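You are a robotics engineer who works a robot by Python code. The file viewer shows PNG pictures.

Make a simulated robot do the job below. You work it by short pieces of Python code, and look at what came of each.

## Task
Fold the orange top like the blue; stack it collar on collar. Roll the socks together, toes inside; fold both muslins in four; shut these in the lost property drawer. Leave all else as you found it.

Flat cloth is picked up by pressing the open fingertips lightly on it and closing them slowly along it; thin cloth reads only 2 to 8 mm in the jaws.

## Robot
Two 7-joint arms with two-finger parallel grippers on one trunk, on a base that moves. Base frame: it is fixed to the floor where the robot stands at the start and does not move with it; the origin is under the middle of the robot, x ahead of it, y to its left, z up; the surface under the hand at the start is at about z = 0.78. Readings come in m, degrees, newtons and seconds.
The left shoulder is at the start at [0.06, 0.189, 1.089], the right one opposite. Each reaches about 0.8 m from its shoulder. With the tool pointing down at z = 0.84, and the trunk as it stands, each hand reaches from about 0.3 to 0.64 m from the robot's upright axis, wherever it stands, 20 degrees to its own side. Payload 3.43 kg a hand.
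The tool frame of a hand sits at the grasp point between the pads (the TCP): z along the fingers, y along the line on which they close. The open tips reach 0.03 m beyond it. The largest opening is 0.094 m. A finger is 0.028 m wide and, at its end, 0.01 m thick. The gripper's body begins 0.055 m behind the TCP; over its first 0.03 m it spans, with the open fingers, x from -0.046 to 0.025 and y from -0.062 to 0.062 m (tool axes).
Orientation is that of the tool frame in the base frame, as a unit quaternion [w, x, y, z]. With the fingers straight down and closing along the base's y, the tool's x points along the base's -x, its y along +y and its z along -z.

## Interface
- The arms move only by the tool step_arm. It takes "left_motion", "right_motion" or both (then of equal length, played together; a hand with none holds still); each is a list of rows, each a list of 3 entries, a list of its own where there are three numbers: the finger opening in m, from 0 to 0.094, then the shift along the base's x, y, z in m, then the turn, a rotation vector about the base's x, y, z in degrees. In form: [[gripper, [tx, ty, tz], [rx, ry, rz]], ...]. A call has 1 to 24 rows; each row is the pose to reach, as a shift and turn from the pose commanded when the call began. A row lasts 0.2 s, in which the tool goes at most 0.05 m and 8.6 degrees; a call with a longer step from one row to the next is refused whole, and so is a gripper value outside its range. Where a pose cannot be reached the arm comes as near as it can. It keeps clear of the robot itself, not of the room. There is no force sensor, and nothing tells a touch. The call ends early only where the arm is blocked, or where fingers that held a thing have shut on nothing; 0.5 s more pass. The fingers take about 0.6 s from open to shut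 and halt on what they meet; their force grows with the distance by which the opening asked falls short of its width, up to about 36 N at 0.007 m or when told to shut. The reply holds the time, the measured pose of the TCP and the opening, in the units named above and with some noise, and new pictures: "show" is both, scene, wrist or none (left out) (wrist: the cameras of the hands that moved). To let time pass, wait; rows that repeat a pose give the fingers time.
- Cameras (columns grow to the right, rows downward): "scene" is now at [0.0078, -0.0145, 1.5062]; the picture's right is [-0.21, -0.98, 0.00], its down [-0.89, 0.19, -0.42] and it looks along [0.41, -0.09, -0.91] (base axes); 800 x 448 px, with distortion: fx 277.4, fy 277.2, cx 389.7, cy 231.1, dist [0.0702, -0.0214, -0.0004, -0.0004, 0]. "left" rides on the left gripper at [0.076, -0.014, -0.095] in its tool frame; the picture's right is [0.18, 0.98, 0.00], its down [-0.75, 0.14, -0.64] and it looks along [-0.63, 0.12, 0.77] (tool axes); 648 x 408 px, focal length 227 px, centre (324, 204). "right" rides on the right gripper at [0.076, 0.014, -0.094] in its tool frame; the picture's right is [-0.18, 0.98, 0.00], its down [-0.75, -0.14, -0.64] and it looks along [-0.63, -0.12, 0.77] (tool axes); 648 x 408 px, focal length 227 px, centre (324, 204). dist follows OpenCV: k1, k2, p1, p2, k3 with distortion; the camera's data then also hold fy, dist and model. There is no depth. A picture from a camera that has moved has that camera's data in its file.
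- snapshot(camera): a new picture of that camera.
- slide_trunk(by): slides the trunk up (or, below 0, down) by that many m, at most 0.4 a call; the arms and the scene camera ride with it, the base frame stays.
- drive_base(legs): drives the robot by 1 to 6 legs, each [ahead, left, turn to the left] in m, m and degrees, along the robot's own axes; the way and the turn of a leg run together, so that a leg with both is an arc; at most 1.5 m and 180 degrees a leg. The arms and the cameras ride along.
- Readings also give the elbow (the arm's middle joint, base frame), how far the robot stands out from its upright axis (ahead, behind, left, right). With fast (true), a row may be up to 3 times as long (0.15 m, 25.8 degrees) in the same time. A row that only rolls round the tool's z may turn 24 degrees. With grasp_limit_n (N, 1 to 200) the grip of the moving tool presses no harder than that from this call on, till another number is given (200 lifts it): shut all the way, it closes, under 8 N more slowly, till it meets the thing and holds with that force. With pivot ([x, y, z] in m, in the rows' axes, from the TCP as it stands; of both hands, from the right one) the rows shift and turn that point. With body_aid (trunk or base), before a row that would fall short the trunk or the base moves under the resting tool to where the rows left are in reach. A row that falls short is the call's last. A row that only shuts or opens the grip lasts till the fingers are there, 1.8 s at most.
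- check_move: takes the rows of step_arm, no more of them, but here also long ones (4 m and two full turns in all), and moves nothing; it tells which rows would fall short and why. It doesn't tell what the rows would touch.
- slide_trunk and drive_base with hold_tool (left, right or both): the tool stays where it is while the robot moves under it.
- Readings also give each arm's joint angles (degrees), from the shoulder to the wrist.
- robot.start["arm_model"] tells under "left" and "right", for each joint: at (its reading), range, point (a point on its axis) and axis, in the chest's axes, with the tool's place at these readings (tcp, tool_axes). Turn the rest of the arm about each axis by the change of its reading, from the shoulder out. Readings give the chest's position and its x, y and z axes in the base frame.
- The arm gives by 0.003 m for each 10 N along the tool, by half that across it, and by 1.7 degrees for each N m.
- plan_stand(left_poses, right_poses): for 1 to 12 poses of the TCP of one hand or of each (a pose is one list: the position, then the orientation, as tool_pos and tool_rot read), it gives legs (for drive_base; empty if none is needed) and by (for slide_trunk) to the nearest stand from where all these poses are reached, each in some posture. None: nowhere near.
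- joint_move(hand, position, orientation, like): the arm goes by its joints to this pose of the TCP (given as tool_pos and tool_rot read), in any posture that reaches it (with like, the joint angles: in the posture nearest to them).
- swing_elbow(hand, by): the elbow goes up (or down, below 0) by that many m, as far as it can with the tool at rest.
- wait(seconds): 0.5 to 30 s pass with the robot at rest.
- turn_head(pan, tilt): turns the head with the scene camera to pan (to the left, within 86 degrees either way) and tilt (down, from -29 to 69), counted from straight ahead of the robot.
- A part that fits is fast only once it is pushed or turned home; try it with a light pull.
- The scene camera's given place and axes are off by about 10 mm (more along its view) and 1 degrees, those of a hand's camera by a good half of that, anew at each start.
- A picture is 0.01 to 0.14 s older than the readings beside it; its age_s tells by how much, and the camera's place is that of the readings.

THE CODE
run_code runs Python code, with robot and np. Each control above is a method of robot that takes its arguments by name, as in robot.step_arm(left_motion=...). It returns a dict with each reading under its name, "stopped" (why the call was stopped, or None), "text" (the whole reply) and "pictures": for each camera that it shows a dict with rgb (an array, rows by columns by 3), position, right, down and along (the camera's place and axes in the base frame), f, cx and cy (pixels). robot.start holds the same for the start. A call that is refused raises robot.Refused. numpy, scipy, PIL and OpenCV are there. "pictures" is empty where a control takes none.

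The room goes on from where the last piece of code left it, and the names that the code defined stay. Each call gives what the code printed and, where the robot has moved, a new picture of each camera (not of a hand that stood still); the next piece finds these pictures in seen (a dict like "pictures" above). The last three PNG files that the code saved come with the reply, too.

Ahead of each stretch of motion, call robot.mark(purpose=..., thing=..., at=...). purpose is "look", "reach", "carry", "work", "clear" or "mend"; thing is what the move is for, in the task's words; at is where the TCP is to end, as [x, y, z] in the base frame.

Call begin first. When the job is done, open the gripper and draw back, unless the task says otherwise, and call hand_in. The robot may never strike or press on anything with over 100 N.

Request:
begin()

```text
The code runs in /workdir/runs/start0.
time_s: 0.0
left_tool_pos: [0.4674, 0.1418, 0.8816]
left_tool_rot: [0.0, -0.002, 1.0, 0.0]
left_width: 0.094
left_joint angles: [-6.6, 32.1, 19.8, 94.7, 0.1, 33.2, 6.7]
left_elbow: [0.289, 0.1619, 1.2949]
right_tool_pos: [0.3116, -0.167, 0.8773]
right_tool_rot: [0.004, 0.001, 1.0, 0.0]
right_width: 0.094
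right_joint angles: [-5.0, 12.5, 28.1, 128.5, -0.1, 10.3, 5.2]
right_elbow: [0.224, -0.1741, 1.3419]
trunk travel left (down, up): [-0.661, 0.329]
robot x, y, heading: [0.0019, 0.0025, 0.1]
stands out: [0.51, 0.23, 0.26, 0.26]
chest position: [0.0017, -0.0002, 1.089]
chest axes: [[1.0, 0.0, -0.0016], [0.0, 1.0, 0.0001], [0.0016, -0.0001, 1.0]]
head pan, tilt: [-12.4, 65.0]
at 0 s; pictures: scene, right, left
```

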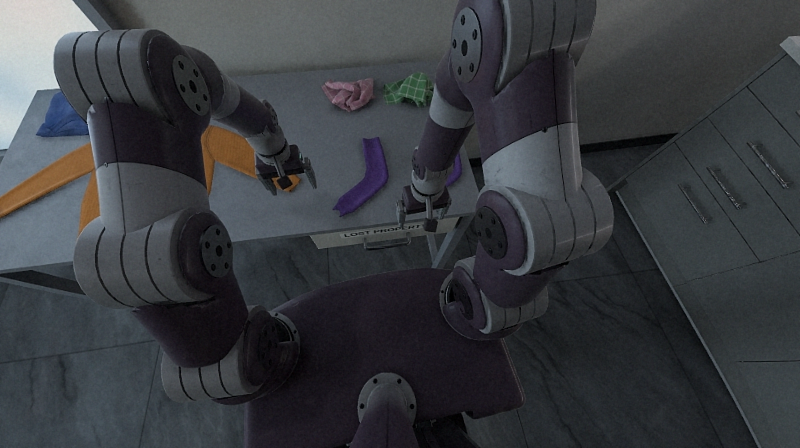

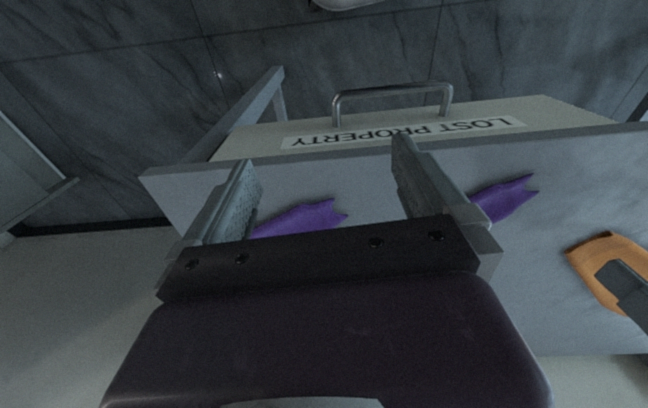

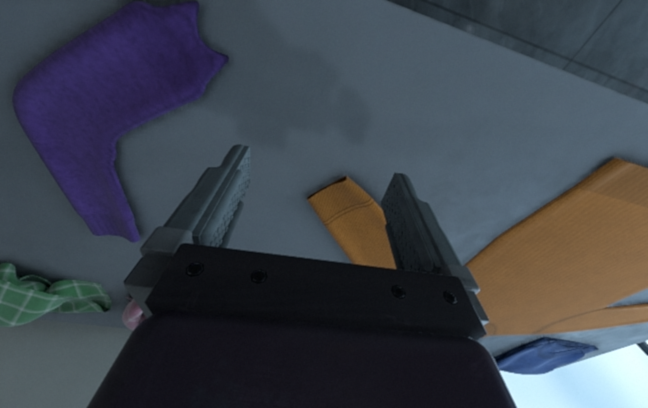

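```python
import numpy as np, cv2, json
from PIL import Image
print(robot.start.keys())
for k,v in robot.start.items():
    if k!='pictures': print(k, v)
for c,p in robot.start['pictures'].items():
    print(c,{k:v for k,v in p.items() if k!='rgb'})
def up(rgb,name,box=None,s=2,gain=1.0,gamma=1.0):
    a=np.asarray(rgb)
    if box: a=a[box[1]:box[3],box[0]:box[2]]
    a=cv2.resize(a,None,fx=s,fy=s,interpolation=cv2.INTER_CUBIC).astype(float)/255
    a=np.clip(a*gain,0,1)**gamma
    Image.fromarray((a*255).astype(np.uint8)).save(name)
up(robot.start['pictures']['scene']['rgb'],'a.png',None,2,1.5,0.8)
print([x for x in dir(robot) if not x.startswith('_')])
```

```text
dict_keys(['stopped', 'text', 'time_s', 'left_tool_pos', 'left_tool_rot', 'left_width', 'left_joint angles', 'left_elbow', 'right_tool_pos', 'right_tool_rot', 'right_width', 'right_joint angles', 'right_elbow', 'trunk travel left (down, up)', 'robot x, y, heading', 'stands out', 'chest position', 'chest axes', 'head pan, tilt', 'pictures', 'arm_model'])
stopped None
text time_s: 0.0
left_tool_pos: [0.4674, 0.1418, 0.8816]
left_tool_rot: [0.0, -0.002, 1.0, 0.0]
left_width: 0.094
left_joint angles: [-6.6, 32.1, 19.8, 94.7, 0.1, 33.2, 6.7]
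left_elbow: [0.289, 0.1619, 1.2949]
right_tool_pos: [0.3116, -0.167, 0.8773]
right_tool_rot: [0.004, 0.001, 1.0, 0.0]
right_width: 0.094
right_joint angles: [-5.0, 12.5, 28.1, 128.5, -0.1, 10.3, 5.2]
right_elbow: [0.224, -0.1741, 1.3419]
trunk travel left (down, up): [-0.661, 0.329]
robot x, y, heading: [0.0019, 0.0025, 0.1]
stands out: [0.51, 0.23, 0.26, 0.26]
chest position: [0.0017, -0.0002, 1.089]
chest axes: [[1.0, 0.0, -0.0016], [0.0, 1.0, 0.0001], [0.0016, -0.0001, 1.0]]
head pan, tilt: [-12.4, 65.0]
time_s 0.0
left_tool_pos [0.4674, 0.1418, 0.8816]
left_tool_rot [0.0, -0.002, 1.0, 0.0]
left_width 0.094
left_joint angles [-6.6, 32.1, 19.8, 94.7, 0.1, 33.2, 6.7]
left_elbow [0.289, 0.1619, 1.2949]
right_tool_pos [0.3116, -0.167, 0.8773]
right_tool_rot [0.004, 0.001, 1.0, 0.0]
right_width 0.094
right_joint angles [-5.0, 12.5, 28.1, 128.5, -0.1, 10.3, 5.2]
right_elbow [0.224, -0.1741, 1.3419]
trunk travel left (down, up) [-0.661, 0.329]
robot x, y, heading [0.0019, 0.0025, 0.1]
stands out [0.51, 0.23, 0.26, 0.26]
chest position [0.0017, -0.0002, 1.089]
chest axes [[1.0, 0.0, -0.0016], [0.0, 1.0, 0.0001], [0.0016, -0.0001, 1.0]]
head pan, tilt [-12.4, 65.0]
arm_model {'left': {'at': [-6.6, 32.05, 19.83, 94.75, 0.05, 33.24, 6.74], 'range': [[-129.0, 129.0], [-18.0, 155.0], [-26.0, 95.0], [2.0, 147.0], [-164.0, 164.0], [-115.0, 55.0], [-172.0, 172.0]], 'point': [[0.0585, 0.1889, -0.0995], [0.0583, 0.1889, 0.0005], [0.1418, 0.1792, 0.1352], [0.287, 0.1624, 0.2061], [0.3632, 0.1536, 0.153], [0.4639, 0.142, -0.0005], [0.4641, 0.142, -0.0705]], 'axis': [[-0.0016, 0.0001, 1.0], [0.1149, 0.9934, 0.0001], [0.1149, 0.9934, 0.0001], [0.1149, 0.9934, 0.0001], [-0.5476, 0.0632, 0.8344], [0.1141, 0.9935, -0.0004], [-0.0036, 0.0008, 1.0]], 'slides': [False, False, False, False, False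, False, False], 'tcp': [0.4646, 0.1419, -0.2055], 'tool_axes': [[-1.0, -0.0032, -0.0036], [-0.0032, 1.0, -0.0008], [0.0036, -0.0008, -1.0]]}, 'right': {'at': [-5.01, 12.55, 28.07, 128.52, -0.07, 10.35, 5.21], 'range': [[-129.0, 129.0], [-18.0, 155.0], [-26.0, 95.0], [2.0, 147.0], [-164.0, 164.0], [-115.0, 55.0], [-172.0, 172.0]], 'point': [[0.0585, -0.1888, -0.0995], [0.0583, -0.1887, 0.0005], [0.0924, -0.1857, 0.1555], [0.2215, -0.1744, 0.2537], [0.2718, -0.17, 0.1753], [0.3066, -0.167, -0.0053], [0.3073, -0.1669, -0.0753]], 'axis': [[0.0016, -0.0001, -1.0], [-0.0874, 0.9962, -0.0002], [-0.0874, 0.9962, -0.0002], [-0.0874, 0.9962, -0.0002], [0.1893, 0.0164, -0.9818], [-0.0886, 0.9961, -0.0004], [0.0106, 0.0005, -0.9999]], 'slides': [False, False, False, False, False, False, False], 'tcp': [0.3087, -0.1669, -0.2103], 'tool_axes': [[-0.9999, 0.0022, -0.0106], [0.0022, 1.0, 0.0005], [0.0106, 0.0005, -0.9999]]}}
scene {'position': array([ 0.0078, -0.0145,  1.5062]), 'right': array([-2.140e-01, -9.768e-01,  3.000e-04]), 'down': array([-0.8861,  0.194 , -0.4208]), 'along': array([ 0.411 , -0.0903, -0.9071]), 'f': 277.4, 'cx': 389.7, 'cy': 231.1, 'fy': 277.2, 'dist': array([ 0.0702, -0.0214, -0.0004, -0.0004,  0.    ]), 'model': 'radial', 'age_s': 0.025}
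right {'position': array([ 0.2348, -0.1526,  0.9714]), 'right': array([0.1864, 0.9825, 0.0025]), 'down': array([ 0.7486, -0.1437,  0.6473]), 'along': array([ 0.6364, -0.1188, -0.7622]), 'f': 227.0, 'cx': 324.0, 'cy': 204.0, 'age_s': 0.047}
left {'position': array([0.3902, 0.1282, 0.9762]), 'right': array([-1.871e-01,  9.823e-01, -2.000e-04]), 'down': array([0.7529, 0.1435, 0.6423]), 'along': array([ 0.6309,  0.1199, -0.7665]), 'f': 227.0, 'cx': 324.0, 'cy': 204.0, 'age_s': 0.026}
['Refused', 'start']
at 0 s; pictures: a.png
```

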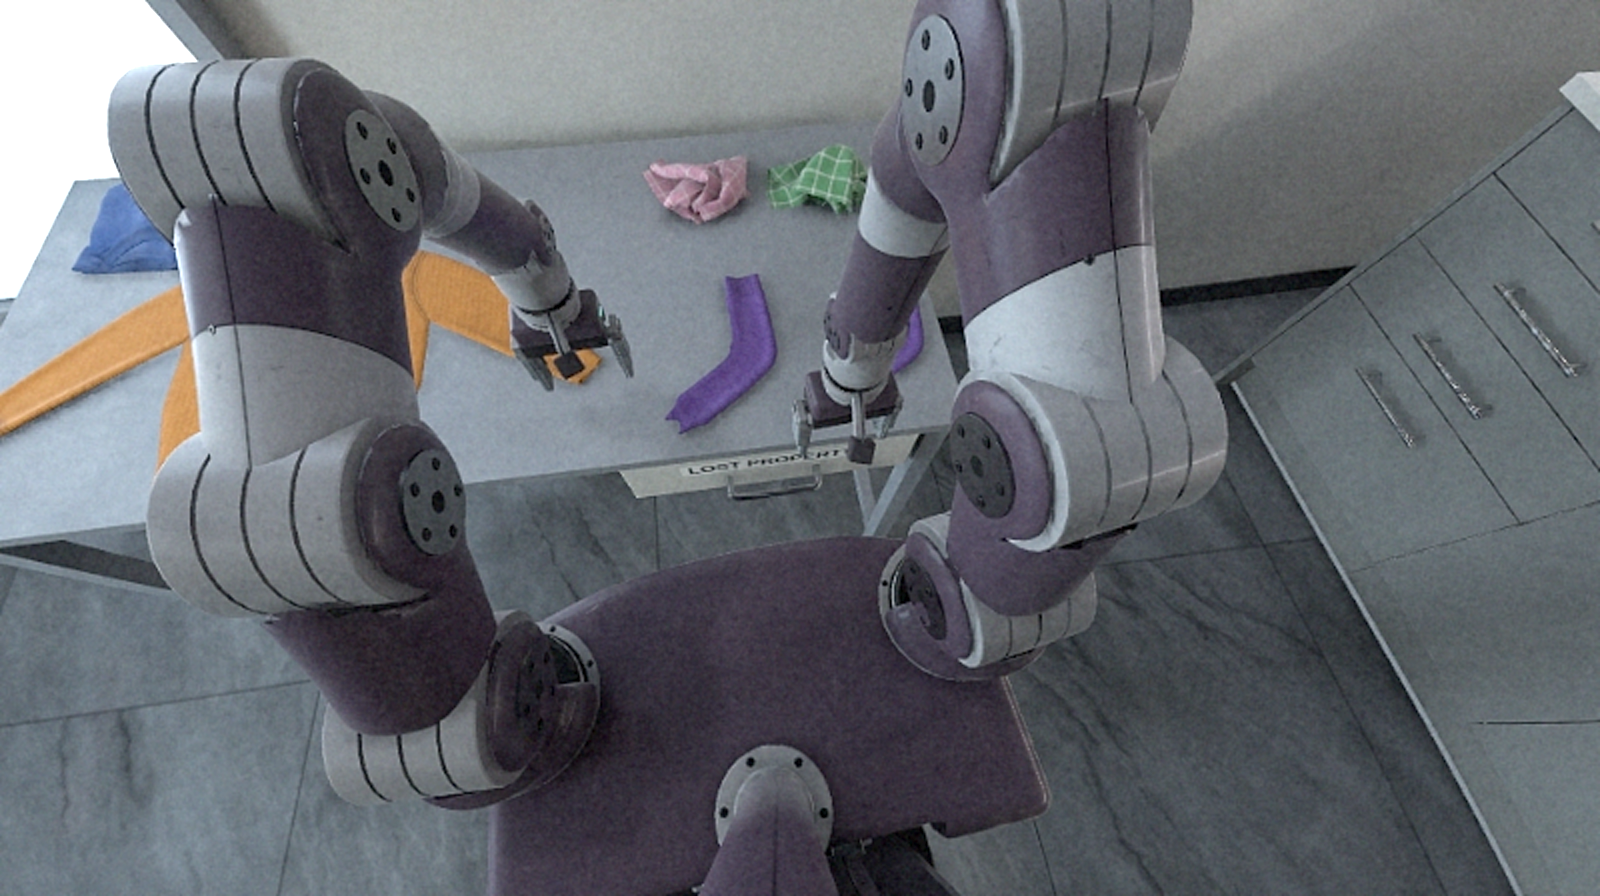

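```python
from scipy.spatial.transform import Rotation as Rot
from PIL import ImageDraw
ZT=0.78
def camK(p):
    fy=p.get('fy',p['f']); K=np.array([[p['f'],0,p['cx']],[0,fy,p['cy']],[0,0,1.]])
    d=np.array(p.get('dist',np.zeros(5)),float)
    Rm=np.array([p['right'],p['down'],p['along']],float)
    return K,d,Rm,np.array(p['position'],float)
def ray(p,uv):
    K,d,Rm,o=camK(p)
    n=cv2.undistortPoints(np.array(uv,float).reshape(-1,1,2),K,d).reshape(-1,2)
    v=np.c_[n,np.ones(len(n))]@Rm
    return o,v/np.linalg.norm(v,axis=1,keepdims=True)
def unp(p,uv,z=None):
    z=ZT if z is None else z
    o,v=ray(p,uv); t=(z-o[2])/v[:,2]
    r=o+v*t[:,None]
    return r[0] if np.ndim(uv)==1 else r
def proj(p,X):
    K,d,Rm,o=camK(p)
    c=(np.array(X,float).reshape(-1,3)-o)@Rm.T
    x=c[:,0]/c[:,2];y=c[:,1]/c[:,2];r2=x*x+y*y
    k=1+d[0]*r2+d[1]*r2*r2+d[4]*r2**3
    xd=x*k+2*d[2]*x*y+d[3]*(r2+2*x*x); yd=y*k+d[2]*(r2+2*y*y)+2*d[3]*x*y
    uv=np.c_[K[0,0]*xd+K[0,2],K[1,1]*yd+K[1,2]]
    bad=(c[:,2]<=0.01)|(r2>3.2 if d[0]!=0 else r2>20)
    uv[bad]=-1000
    return uv
def ortho(p,name,xr=(0.25,1.0),yr=(-0.4,1.3),res=0.00125,z=None,gain=1.5,gamma=0.8,grid=0.1,pts=None,save=True):
    z=ZT if z is None else z
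    xs=np.arange(xr[1],xr[0],-res); ys=np.arange(yr[1],yr[0],-res)
    Y,X=np.meshgrid(ys,xs)
    uv=proj(p,np.c_[X.ravel(),Y.ravel(),np.full(X.size,z)]).astype(np.float32)
    im=cv2.remap(np.asarray(p['rgb']),uv[:,0].reshape(X.shape),uv[:,1].reshape(X.shape),cv2.INTER_CUBIC)
    im=(np.clip(im/255*gain,0,1)**gamma*255).astype(np.uint8)
    raw=im.copy()
    if grid:
        ov=im.copy()
        for gx in np.arange(np.ceil(xr[0]/grid)*grid,xr[1],grid):
            r=int(round((xr[1]-gx)/res)); cv2.line(ov,(0,r),(im.shape[1],r),(255,255,0),1)
        for gy in np.arange(np.ceil(yr[0]/grid)*grid,yr[1],grid):
            c=int(round((yr[1]-gy)/res)); cv2.line(ov,(c,0),(c,im.shape[0]),(255,255,0),1)
        im=cv2.addWeighted(ov,0.3,im,0.7,0)
        for gx in np.arange(np.ceil(xr[0]/grid)*grid,xr[1],grid):
            r=int(round((xr[1]-gx)/res)); cv2.putText(im,'%.2f'%gx,(2,r-2),0,0.4,(255,255,0),1)
        for gy in np.arange(np.ceil(yr[0]/grid)*grid,yr[1],grid):
            c=int(round((yr[1]-gy)/res)); cv2.putText(im,'%.2f'%gy,(c+2,12),0,0.4,(255,255,0),1)
    if pts is not None:
        for q in pts:
            cv2.circle(im,(int(round((yr[1]-q[1])/res)),int(round((xr[1]-q[0])/res))),4,(255,0,0),1)
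    if save: Image.fromarray(im).save(name)
    return raw
P0=robot.start['pictures']
ortho(P0['scene'],'a.png',xr=(0.1,1.1),yr=(-0.5,1.5),res=0.0015)
ortho(P0['left'],'b.png',xr=(0.2,1.0),yr=(-0.4,0.9),res=0.0015,gain=1.2)
ortho(P0['right'],'c.png',xr=(0.2,1.0),yr=(-0.5,0.5),res=0.0015,gain=1.2)
for uv in [(37,91),(0,270),(230,241),(476,214),(430,62)]: print(uv,unp(P0['scene'],uv))
```

```text
(37, 91) [1.12780024 1.00203262 0.78      ]
(0, 270) [0.44254791 0.91381454 0.78      ]
(230, 241) [0.40204202 0.35358917 0.78      ]
(476, 214) [ 0.33670342 -0.34752764  0.78      ]
(430, 62) [ 1.01298112 -0.39581906  0.78      ]
at 0 s; pictures: a.png, b.png, c.png
```

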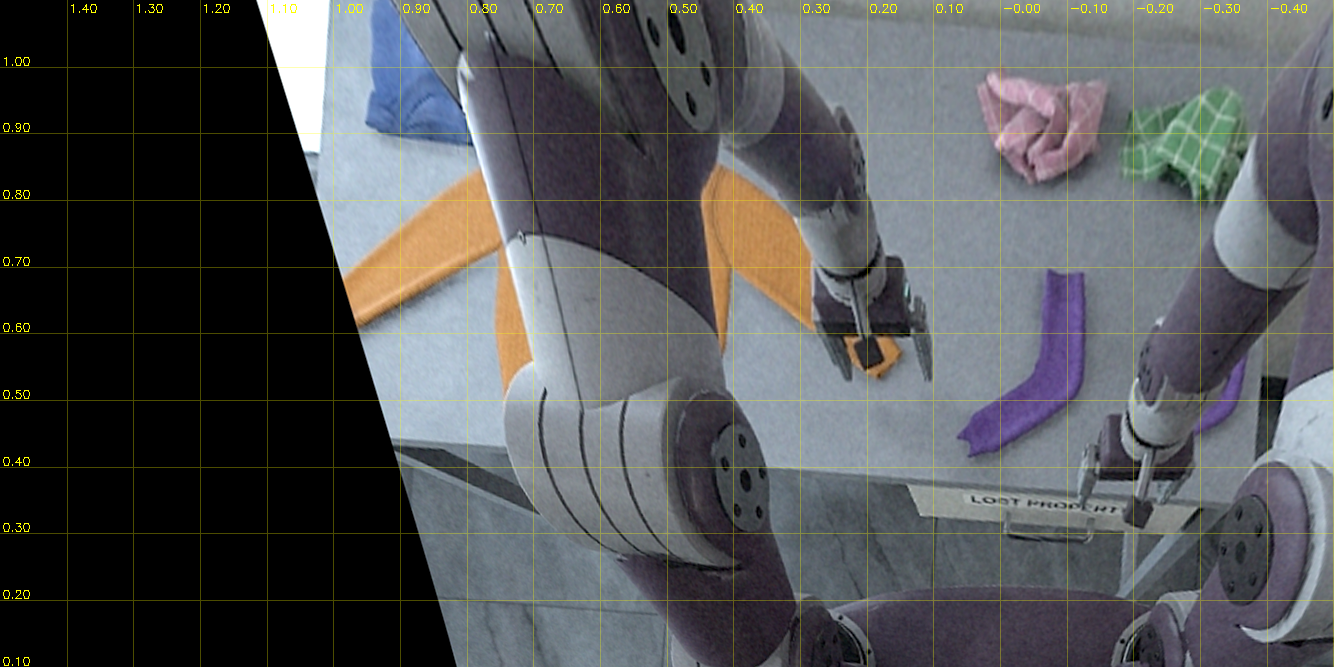

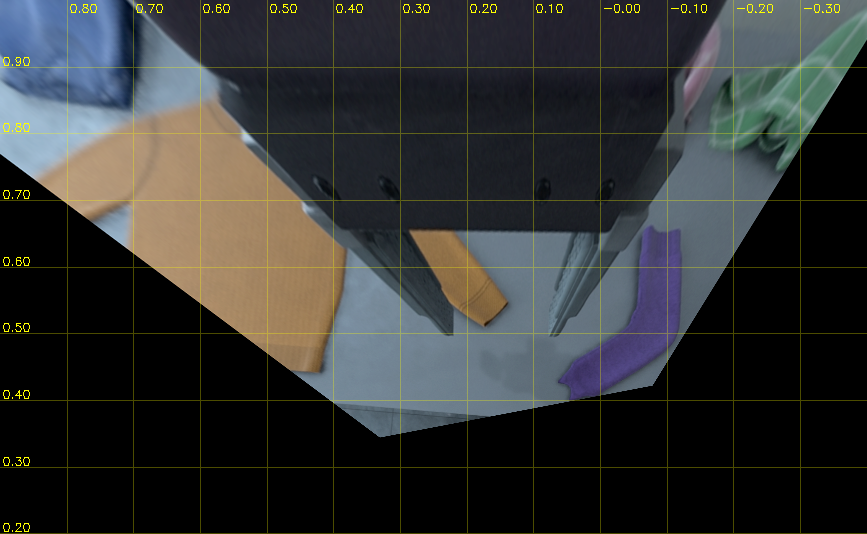

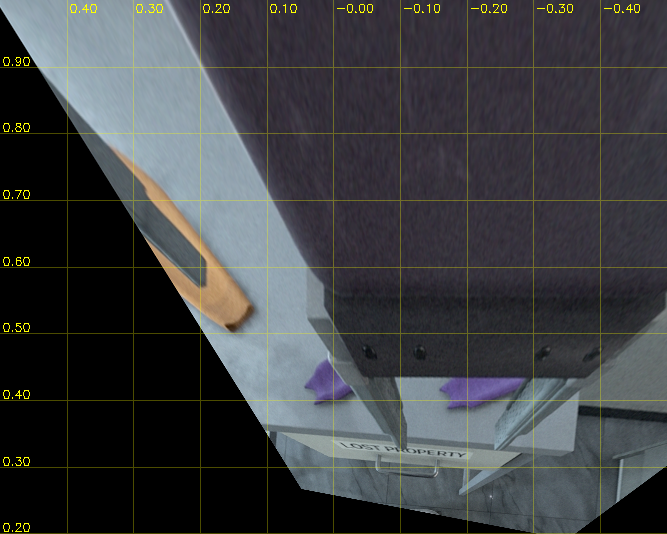

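```python
robot.mark(purpose="look",thing="orange top and blue top",at=[0.4674,0.1418,0.8816])
r=robot.turn_head(pan=55,tilt=50)
print(r['text'])
p=r['pictures']['scene']
up(p['rgb'],'a.png',None,2,1.3,0.8)
ortho(p,'b.png',xr=(0.1,1.3),yr=(-0.1,1.6),res=0.0015,gain=1.2)
```

```text
time_s: 1.8
left_tool_pos: [0.4673, 0.142, 0.8818]
left_tool_rot: [0.0, -0.002, 1.0, 0.0]
left_width: 0.094
left_joint angles: [-6.6, 32.1, 19.8, 94.7, 0.1, 33.3, 6.7]
left_elbow: [0.289, 0.1619, 1.2949]
right_tool_pos: [0.3115, -0.1668, 0.8775]
right_tool_rot: [0.004, 0.001, 1.0, 0.0]
right_width: 0.094
right_joint angles: [-5.0, 12.5, 28.0, 128.5, 0.0, 10.5, 5.2]
right_elbow: [0.223, -0.1739, 1.342]
trunk travel left (down, up): [-0.661, 0.329]
robot x, y, heading: [0.0019, 0.0025, 0.1]
stands out: [0.51, 0.23, 0.26, 0.26]
chest position: [0.0017, -0.0002, 1.089]
chest axes: [[1.0, 0.0, -0.0015], [0.0, 1.0, 0.0001], [0.0015, -0.0001, 1.0]]
head pan, tilt: [55.0, 50.0]
at 2 s; pictures: scene, a.png, b.png
```

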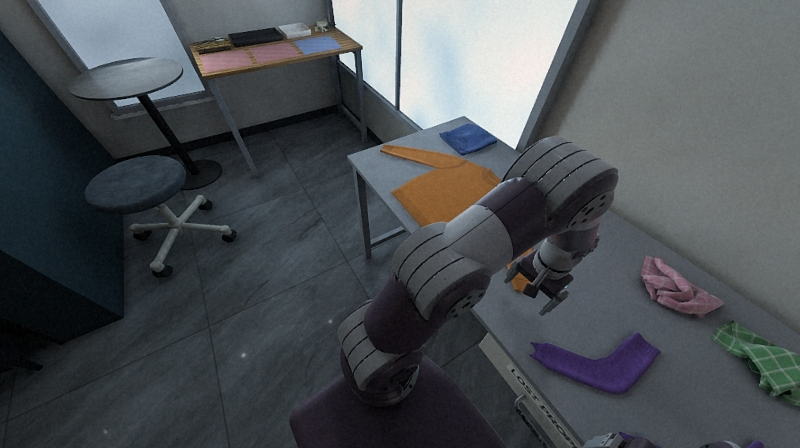

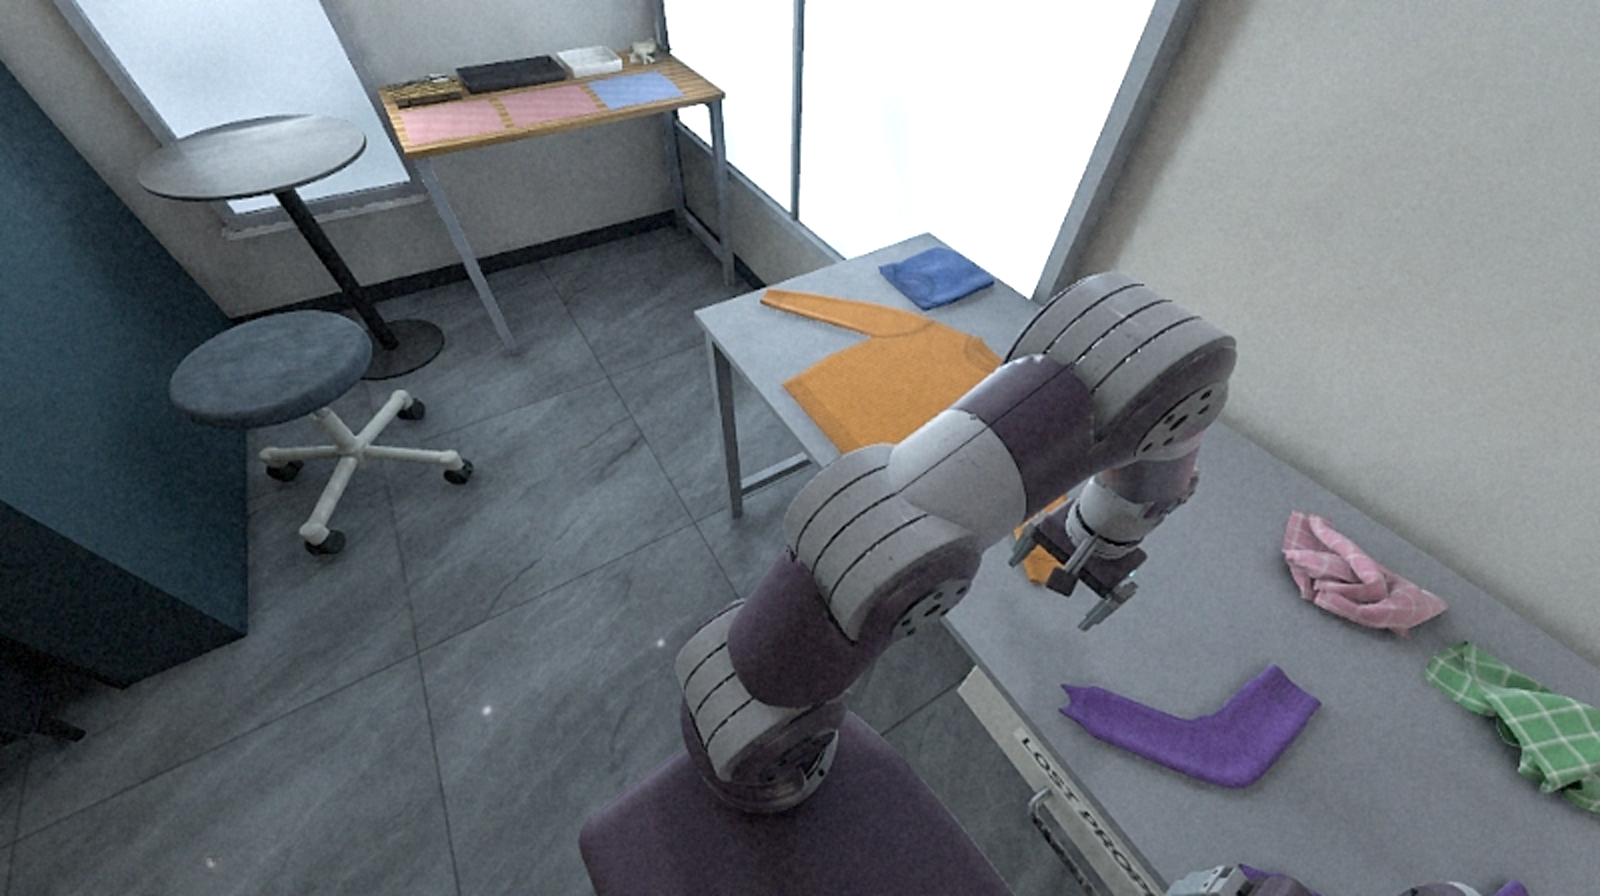

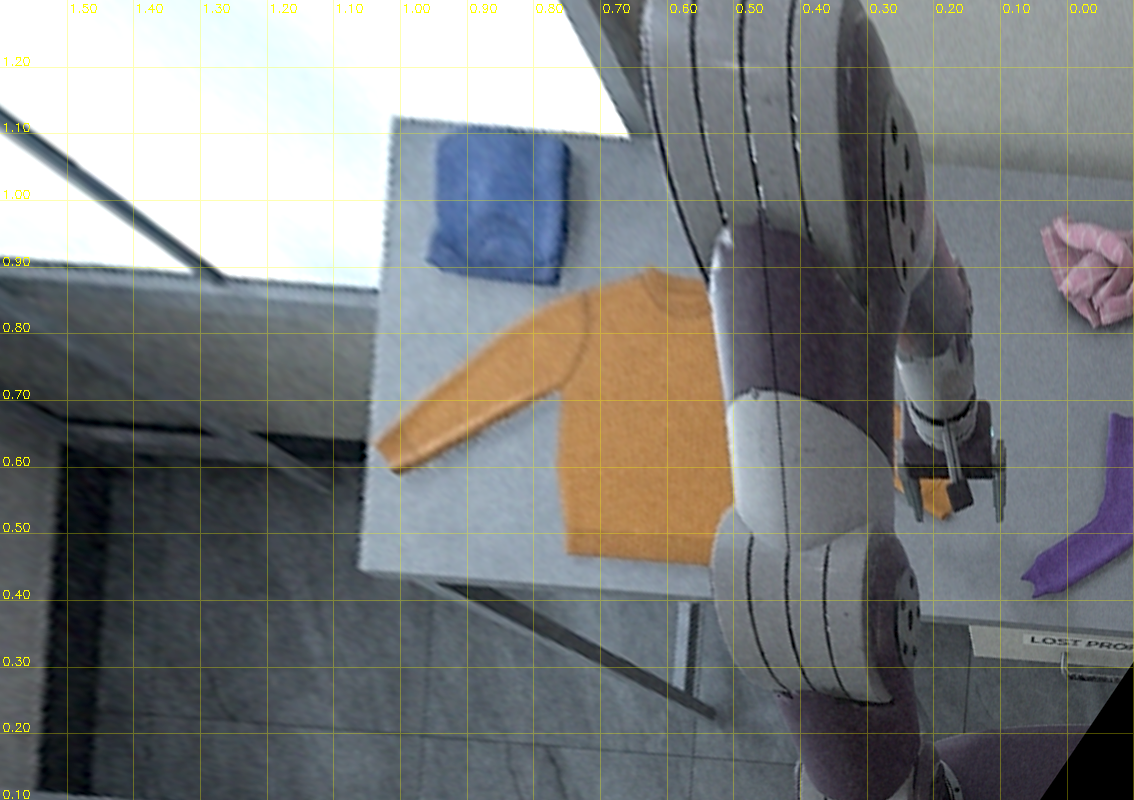

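```python
S={}
def keep(r):
    for k,v in r.items():
        if k not in('pictures','text'): S[k]=v
    if r.get('stopped'): print('STOPPED:',r['stopped'])
    return r
def st():
    for h in('left','right'):
        print(h,np.round(S[h+'_tool_pos'],4),np.round(S[h+'_tool_rot'],3),S[h+'_width'],S[h+'_joint angles'])
    print('base',S['robot x, y, heading'],'chest',S['chest position'],'head',S['head pan, tilt'],'t',S['time_s'])
robot.mark(purpose="reach",thing="orange top",at=[0.60,0.71,0.88])
r=keep(robot.drive_base(legs=[[0.105,0.615,-4.7]]))
st()
r=keep(robot.turn_head(pan=0,tilt=55))
p=r['pictures']['scene']
up(p['rgb'],'a.png',None,2,1.3,0.8)
ortho(p,'b.png',xr=(0.3,1.2),yr=(0.0,1.2),res=0.001,gain=1.2)
```

```text
left [0.6085 0.7104 0.882 ] [0.    0.04  0.999 0.   ] 0.094 [-6.6, 32.1, 19.8, 94.7, 0.1, 33.3, 6.7]
right [0.4275 0.4156 0.8777] [0.004 0.043 0.999 0.001] 0.094 [-5.0, 12.5, 28.0, 128.5, -0.1, 10.5, 5.3]
base [0.1274, 0.6088, -4.7] chest [0.1328, 0.6073, 1.089] head [55.0, 50.0] t 5.4
at 7 s; pictures: scene, right, left, a.png, b.png
```

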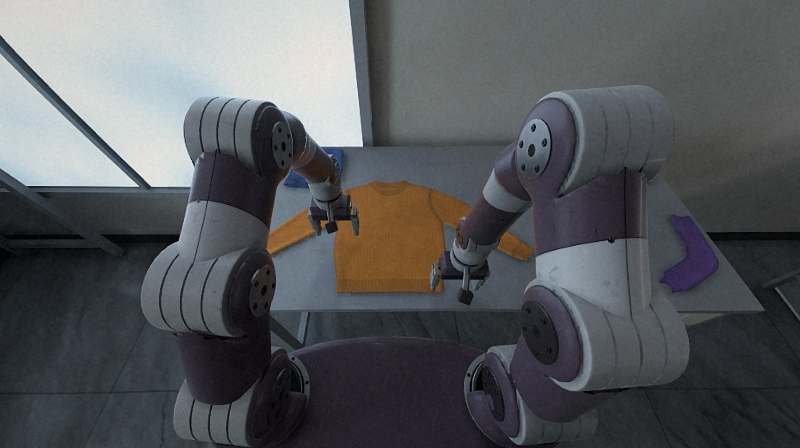

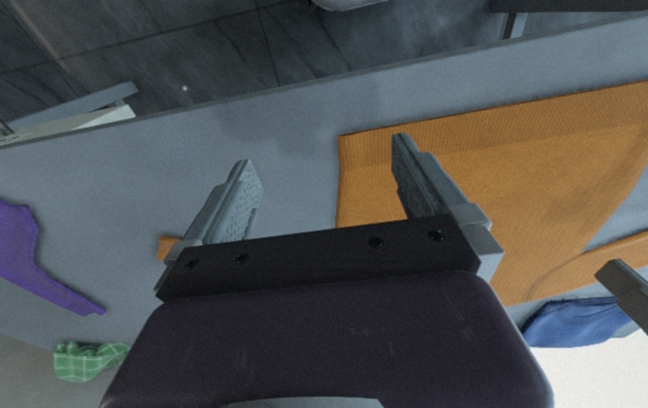

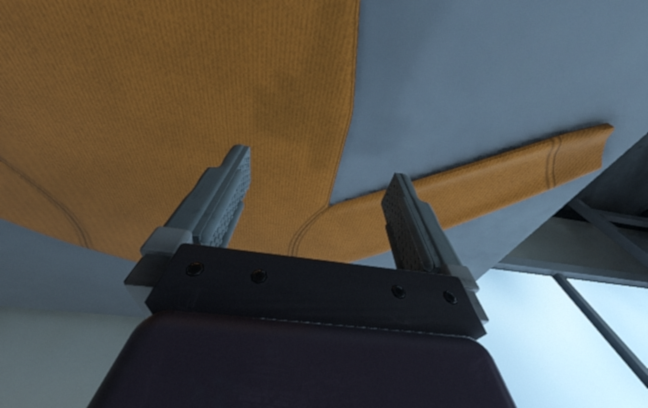

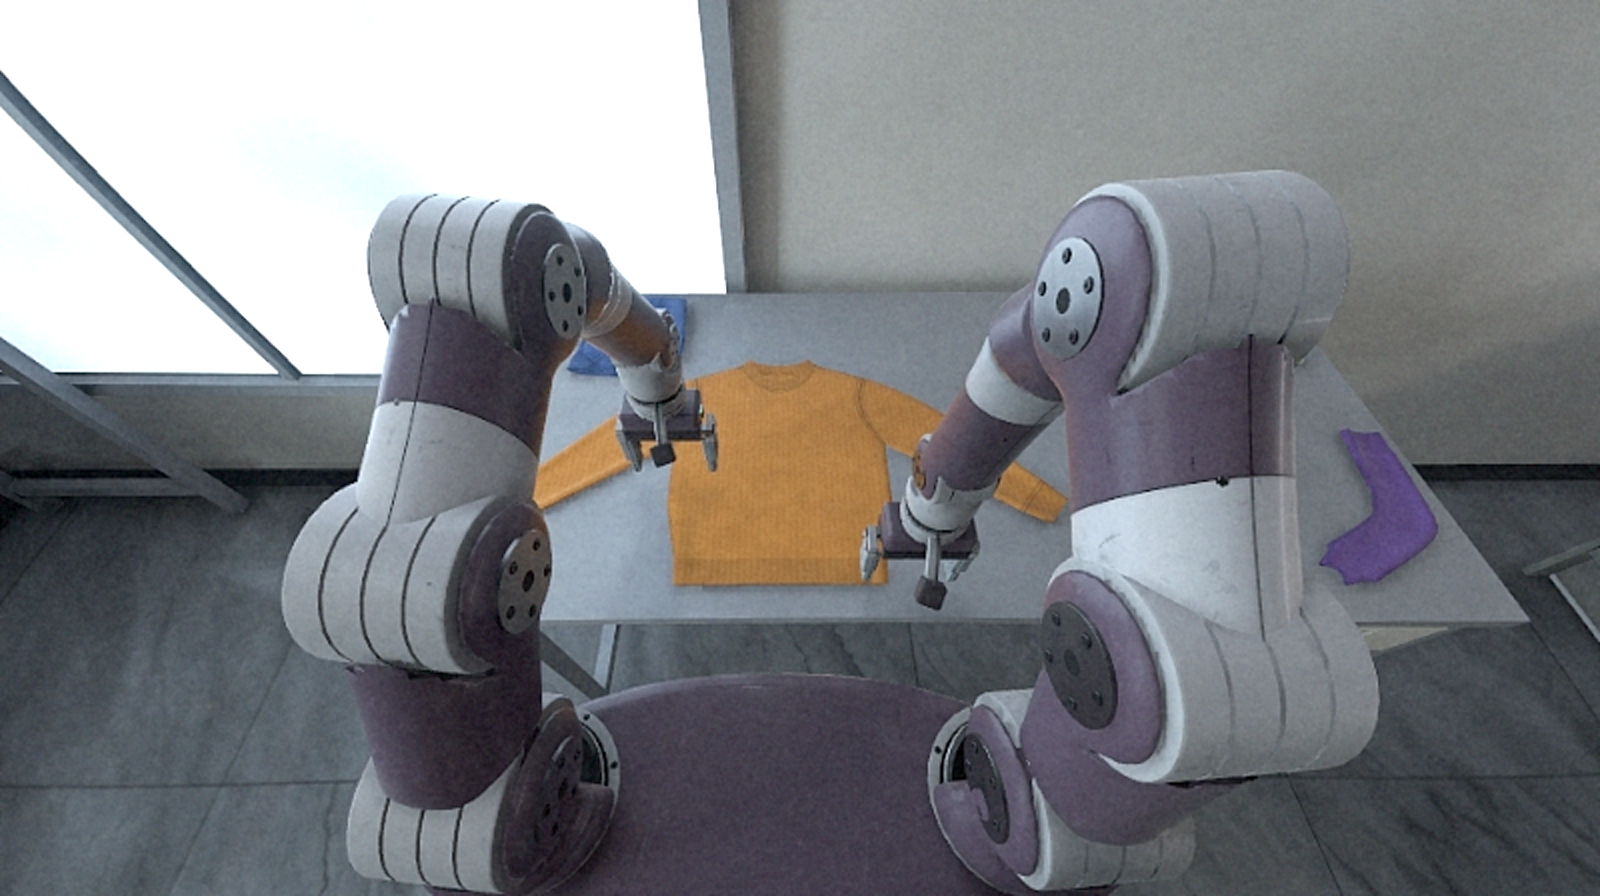

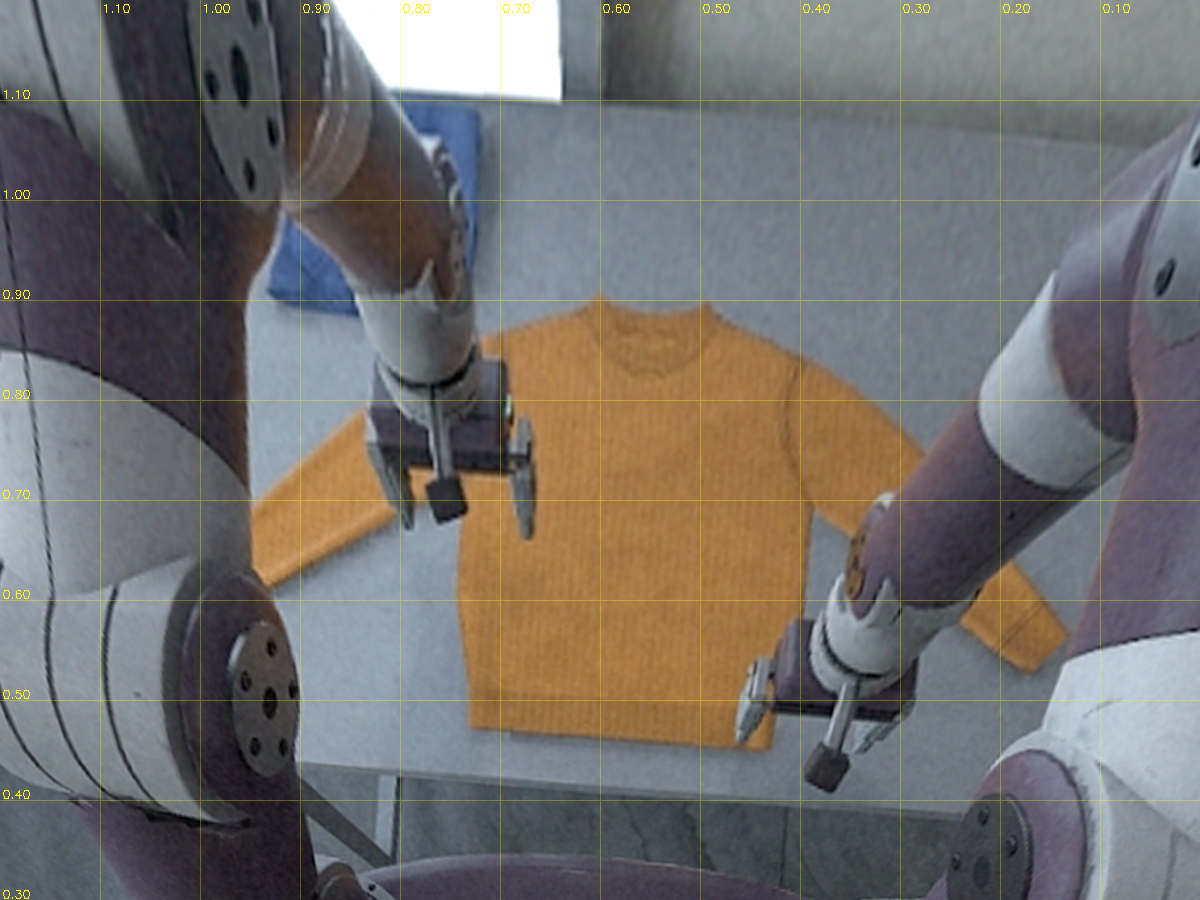

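```python
TH=np.radians(-4.7)
RT=Rot.from_euler('z',TH)
def W(p): return RT.apply(np.array(p,float))        # table frame -> base frame
def T(p): return RT.inv().apply(np.array(p,float))  # base -> table frame
R0=Rot.from_quat([0,1,0,0])
def q2R(q): return Rot.from_quat([q[1],q[2],q[3],q[0]])
def R2q(R):
    q=R.as_quat(); return [float(q[3]),float(q[0]),float(q[1]),float(q[2])]
def ori(yaw=0,tilt=0,az=None):
    az=yaw if az is None else az
    return Rot.from_euler('z',az,degrees=True)*Rot.from_euler('y',-tilt,degrees=True)*Rot.from_euler('z',yaw-az,degrees=True)*R0
CMD={}
def sync(hands=('left','right')):
    for h in hands:
        g=CMD[h][2] if h in CMD else 0.094
        CMD[h]=[T(S[h+'_tool_pos']),RT.inv()*q2R(S[h+'_tool_rot']),g]
sync()
def meas(h): return T(S[h+'_tool_pos'])
def st():
    for h in('left','right'):
        z=(RT.inv()*q2R(S[h+'_tool_rot'])).apply([0,0,1]); y=(RT.inv()*q2R(S[h+'_tool_rot'])).apply([0,1,0])
        print(h,'T',np.round(meas(h),4),'err',np.round((meas(h)-CMD[h][0])*1000,1),'z',np.round(z,2),'y',np.round(y,2),'w',S[h+'_width'],S[h+'_joint angles'])
    b=S['robot x, y, heading']
    print('baseT',np.round(T([b[0],b[1],0])[:2],3),round(b[2]+4.7,1),'chest z',S['chest position'][2],'head',S['head pan, tilt'],'t',S['time_s'])
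def expand(ways,step=0.04,astep=8.0):
    # ways: {hand:[(pos,R,grip) ...]}; None keeps the former value
    n=len(next(iter(ways.values())))
    cur={h:list(CMD[h]) for h in ways}; out={h:[] for h in ways}
    steps=step if np.ndim(step) else [step]*n
    for i in range(n):
        tg={};k=1
        for h in ways:
            w=ways[h][i]
            if w is None: w=(None,None,None)
            w=list(w)+[None]*(3-len(w))
            t=[cur[h][0] if w[0] is None else np.array(w[0],float),cur[h][1] if w[1] is None else w[1],cur[h][2] if w[2] is None else w[2]]
            tg[h]=t
            k=max(k,int(np.ceil(np.linalg.norm(t[0]-cur[h][0])/steps[i]-1e-6)),int(np.ceil(np.degrees((t[1]*cur[h][1].inv()).magnitude())/astep-1e-6)))
        for h in ways:
            rv=(tg[h][1]*cur[h][1].inv()).as_rotvec()
            for j in range(1,k+1):
                f=j/k
                out[h].append([cur[h][0]+(tg[h][0]-cur[h][0])*f,Rot.from_rotvec(rv*f)*cur[h][1],cur[h][2]+(tg[h][2]-cur[h][2])*f])
            cur[h]=tg[h]
    return out
def rows_of(h,poses):
    p0,Rc,_=CMD[h]
    return [[float(np.clip(g,0,0.094)),[float(x) for x in W(p-p0)],[float(x) for x in np.degrees(RT.apply((R*Rc.inv()).as_rotvec()))]] for p,R,g in poses]
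def play(out,**kw):
    n=len(next(iter(out.values()))); nc=int(np.ceil(n/24)); m=int(np.ceil(n/nc))
    for i in range(0,n,m):
        a={h+'_motion':rows_of(h,out[h][i:i+m]) for h in out}
        r=keep(robot.step_arm(**a,**kw))
        for h in out: CMD[h]=list(out[h][i:i+m][-1])
        if r['stopped']:
            print(r['text']); sync(out.keys()); return r
        ex=[l for l in r['text'].split('\n') if l.split(':')[0] not in S]
        if ex: print('NOTE',ex)
    return r
def move(L=None,R=None,step=0.04,astep=8.0,**kw):
    ways={}
    if L is not None: ways['left']=L
    if R is not None: ways['right']=R
    return play(expand(ways,step,astep),**kw)
def check(L=None,R=None,**kw):
    ways={}
    if L is not None: ways['left']=L
    if R is not None: ways['right']=R
    out=expand(ways,10,1000)
    r=robot.check_move(**{h+'_motion':rows_of(h,out[h]) for h in out},**kw)
    print(r['text']); return r
def mark(purpose,thing,at): robot.mark(purpose=purpose,thing=thing,at=[float(x) for x in W(at)])
def snap(c,n=4):
    ps=[robot.snapshot(camera=c)['pictures'][c] for i in range(n)]
    p=dict(ps[-1]); p['rgb']=np.mean([q['rgb'] for q in ps],0).round().astype(np.uint8)
    for k in('position','right','down','along'): p[k]=T(np.mean([q[k] for q in ps],0))
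    p['cam']=c; p['S']=dict(S)
    return p   # in table frame
def toT(p,c,Sx=None):
    p=dict(p)
    for k in('position','right','down','along'): p[k]=T(p[k])
    p['cam']=c; p['S']=dict(S if Sx is None else Sx)
    return p
PIC={}
for c in P0: PIC['0'+c]=toT(P0[c],c,{k:v for k,v in robot.start.items() if k not in('pictures','text')})
for c in('scene','left','right'): PIC['1'+c]=snap(c)
st()
check(L=[([0.75,0.90,0.95],ori(0,25))])
```

```text
left T [0.5483 0.7583 0.8819] err [0. 0. 0.] z [ 0.  0. -1.] y [-0.  1.  0.] w 0.094 [-6.6, 32.1, 19.8, 94.7, 0.1, 33.3, 6.7]
right T [0.3921 0.4496 0.8778] err [0. 0. 0.] z [ 0.01  0.   -1.  ] y [0. 1. 0.] w 0.094 [-5.0, 12.5, 28.0, 128.5, 0.0, 10.5, 5.2]
baseT [0.077 0.617] 0.0 chest z 1.089 head [0.0, 55.0] t 7.0
every row is in reach
at 7 s; pictures: scene
```

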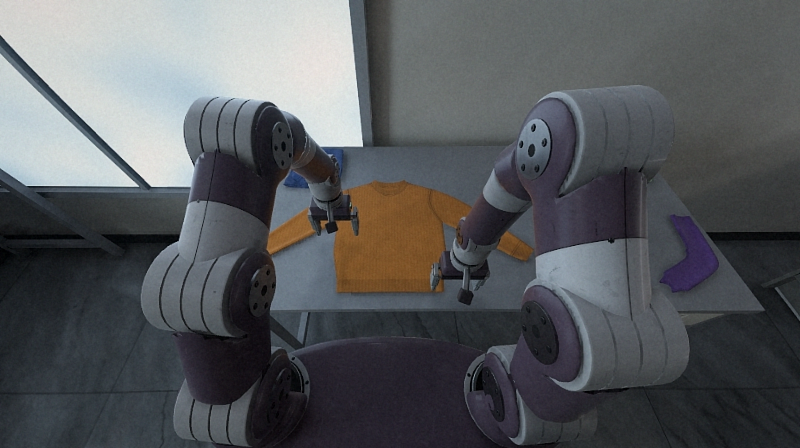

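```python
mark("look","blue top",[0.77,0.90,0.95])
move(L=[([0.77,0.90,0.95],ori(0,25))],step=0.045)
st()
PIC['2left']=snap('left',6); PIC['2scene']=snap('scene',6)
up(PIC['2left']['rgb'],'a.png',(100,0,560,300),3,1.2,0.8)
ortho(PIC['2left'],'b.png',xr=(0.7,1.1),yr=(0.7,1.15),res=0.0005,gain=1.2,z=0.80,grid=0.05)
ortho(PIC['2scene'],'c.png',xr=(0.3,1.1),yr=(0.1,1.15),res=0.001,gain=1.2)
```

```text
left T [0.7692 0.901  0.9509] err [-0.8  1.   0.9] z [ 0.42 -0.   -0.91] y [ 0.  1. -0.] w 0.094 [10.1, 56.9, 4.3, 53.8, 6.9, 40.5, -14.4]
right T [0.3921 0.4499 0.8779] err [-0.   0.3  0.1] z [ 0.01  0.   -1.  ] y [0. 1. 0.] w 0.094 [-5.1, 12.4, 28.0, 128.6, 0.0, 10.4, 5.2]
baseT [0.077 0.617] 0.0 chest z 1.0889 head [0.0, 55.0] t 9.6
at 10 s; pictures: scene, left, a.png, b.png, c.png
```

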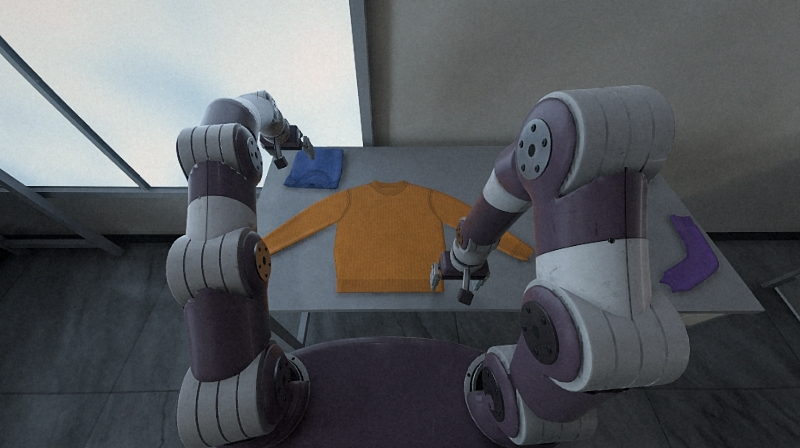

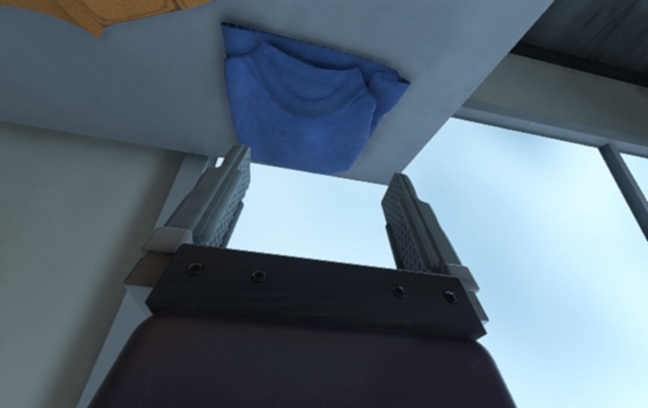

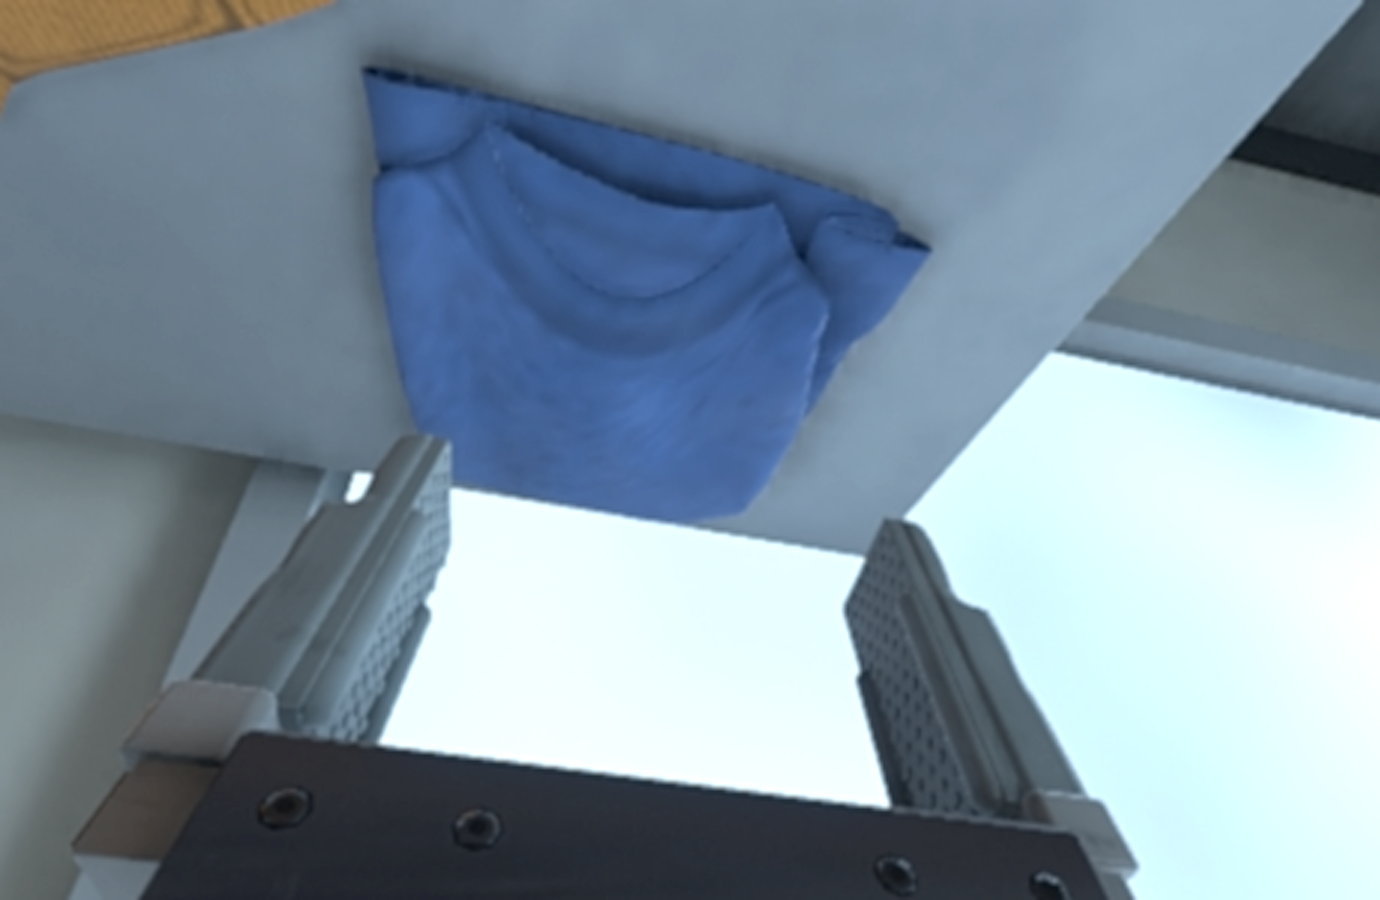

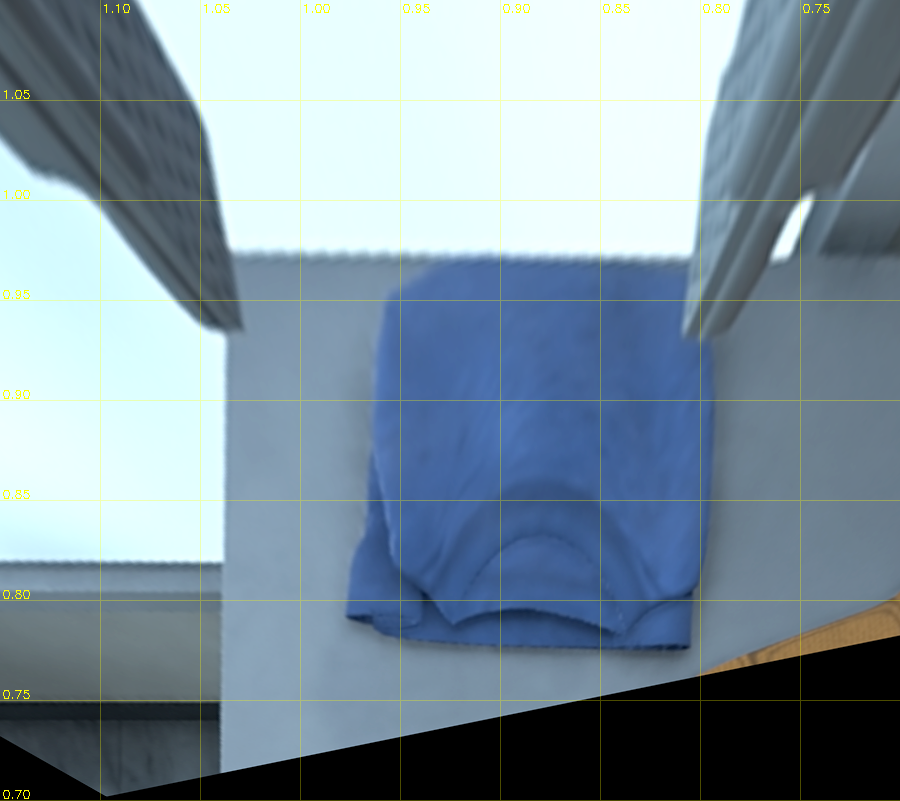

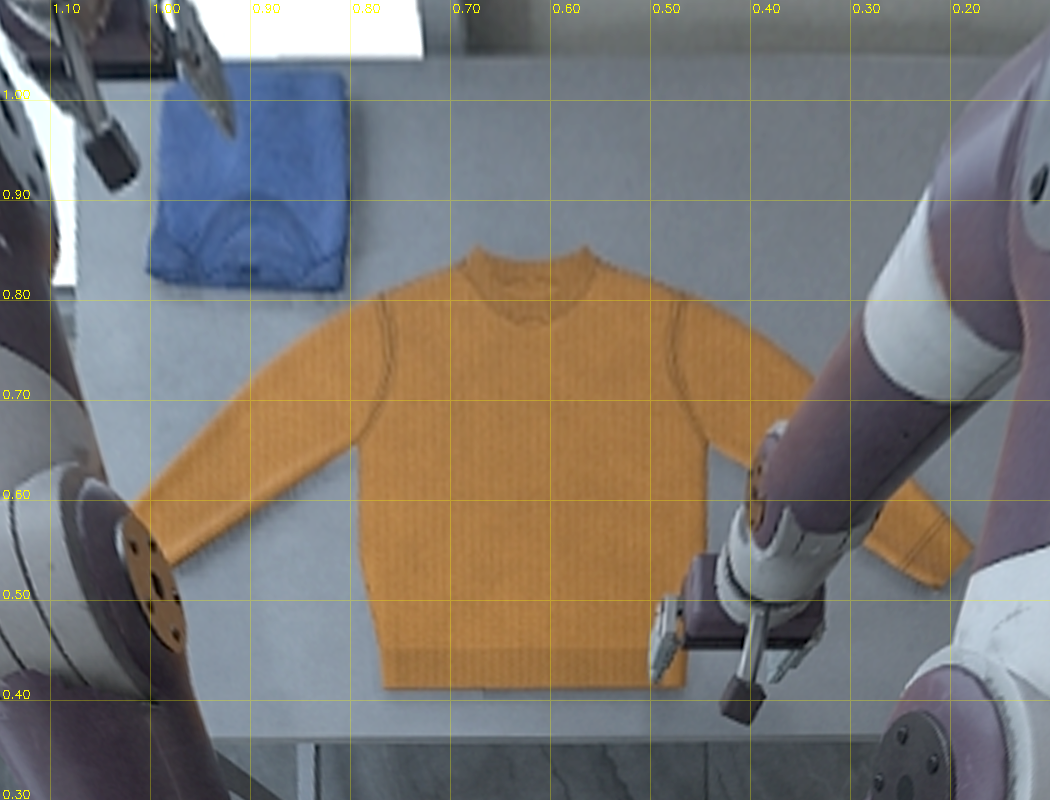

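```python
PIC['2left']=snap('left',12); PIC['2scene']=snap('scene',12)
up(PIC['2left']['rgb'],'a.png',(0,0,220,60),6,1.4,0.9)
up(PIC['2scene']['rgb'],'b.png',(275,140,450,215),8,1.8,0.9)
up(PIC['1left']['rgb'],'c.png',(0,0,648,300),2,1.4,0.9)
```

```text
at 10 s; pictures: a.png, b.png, c.png
```

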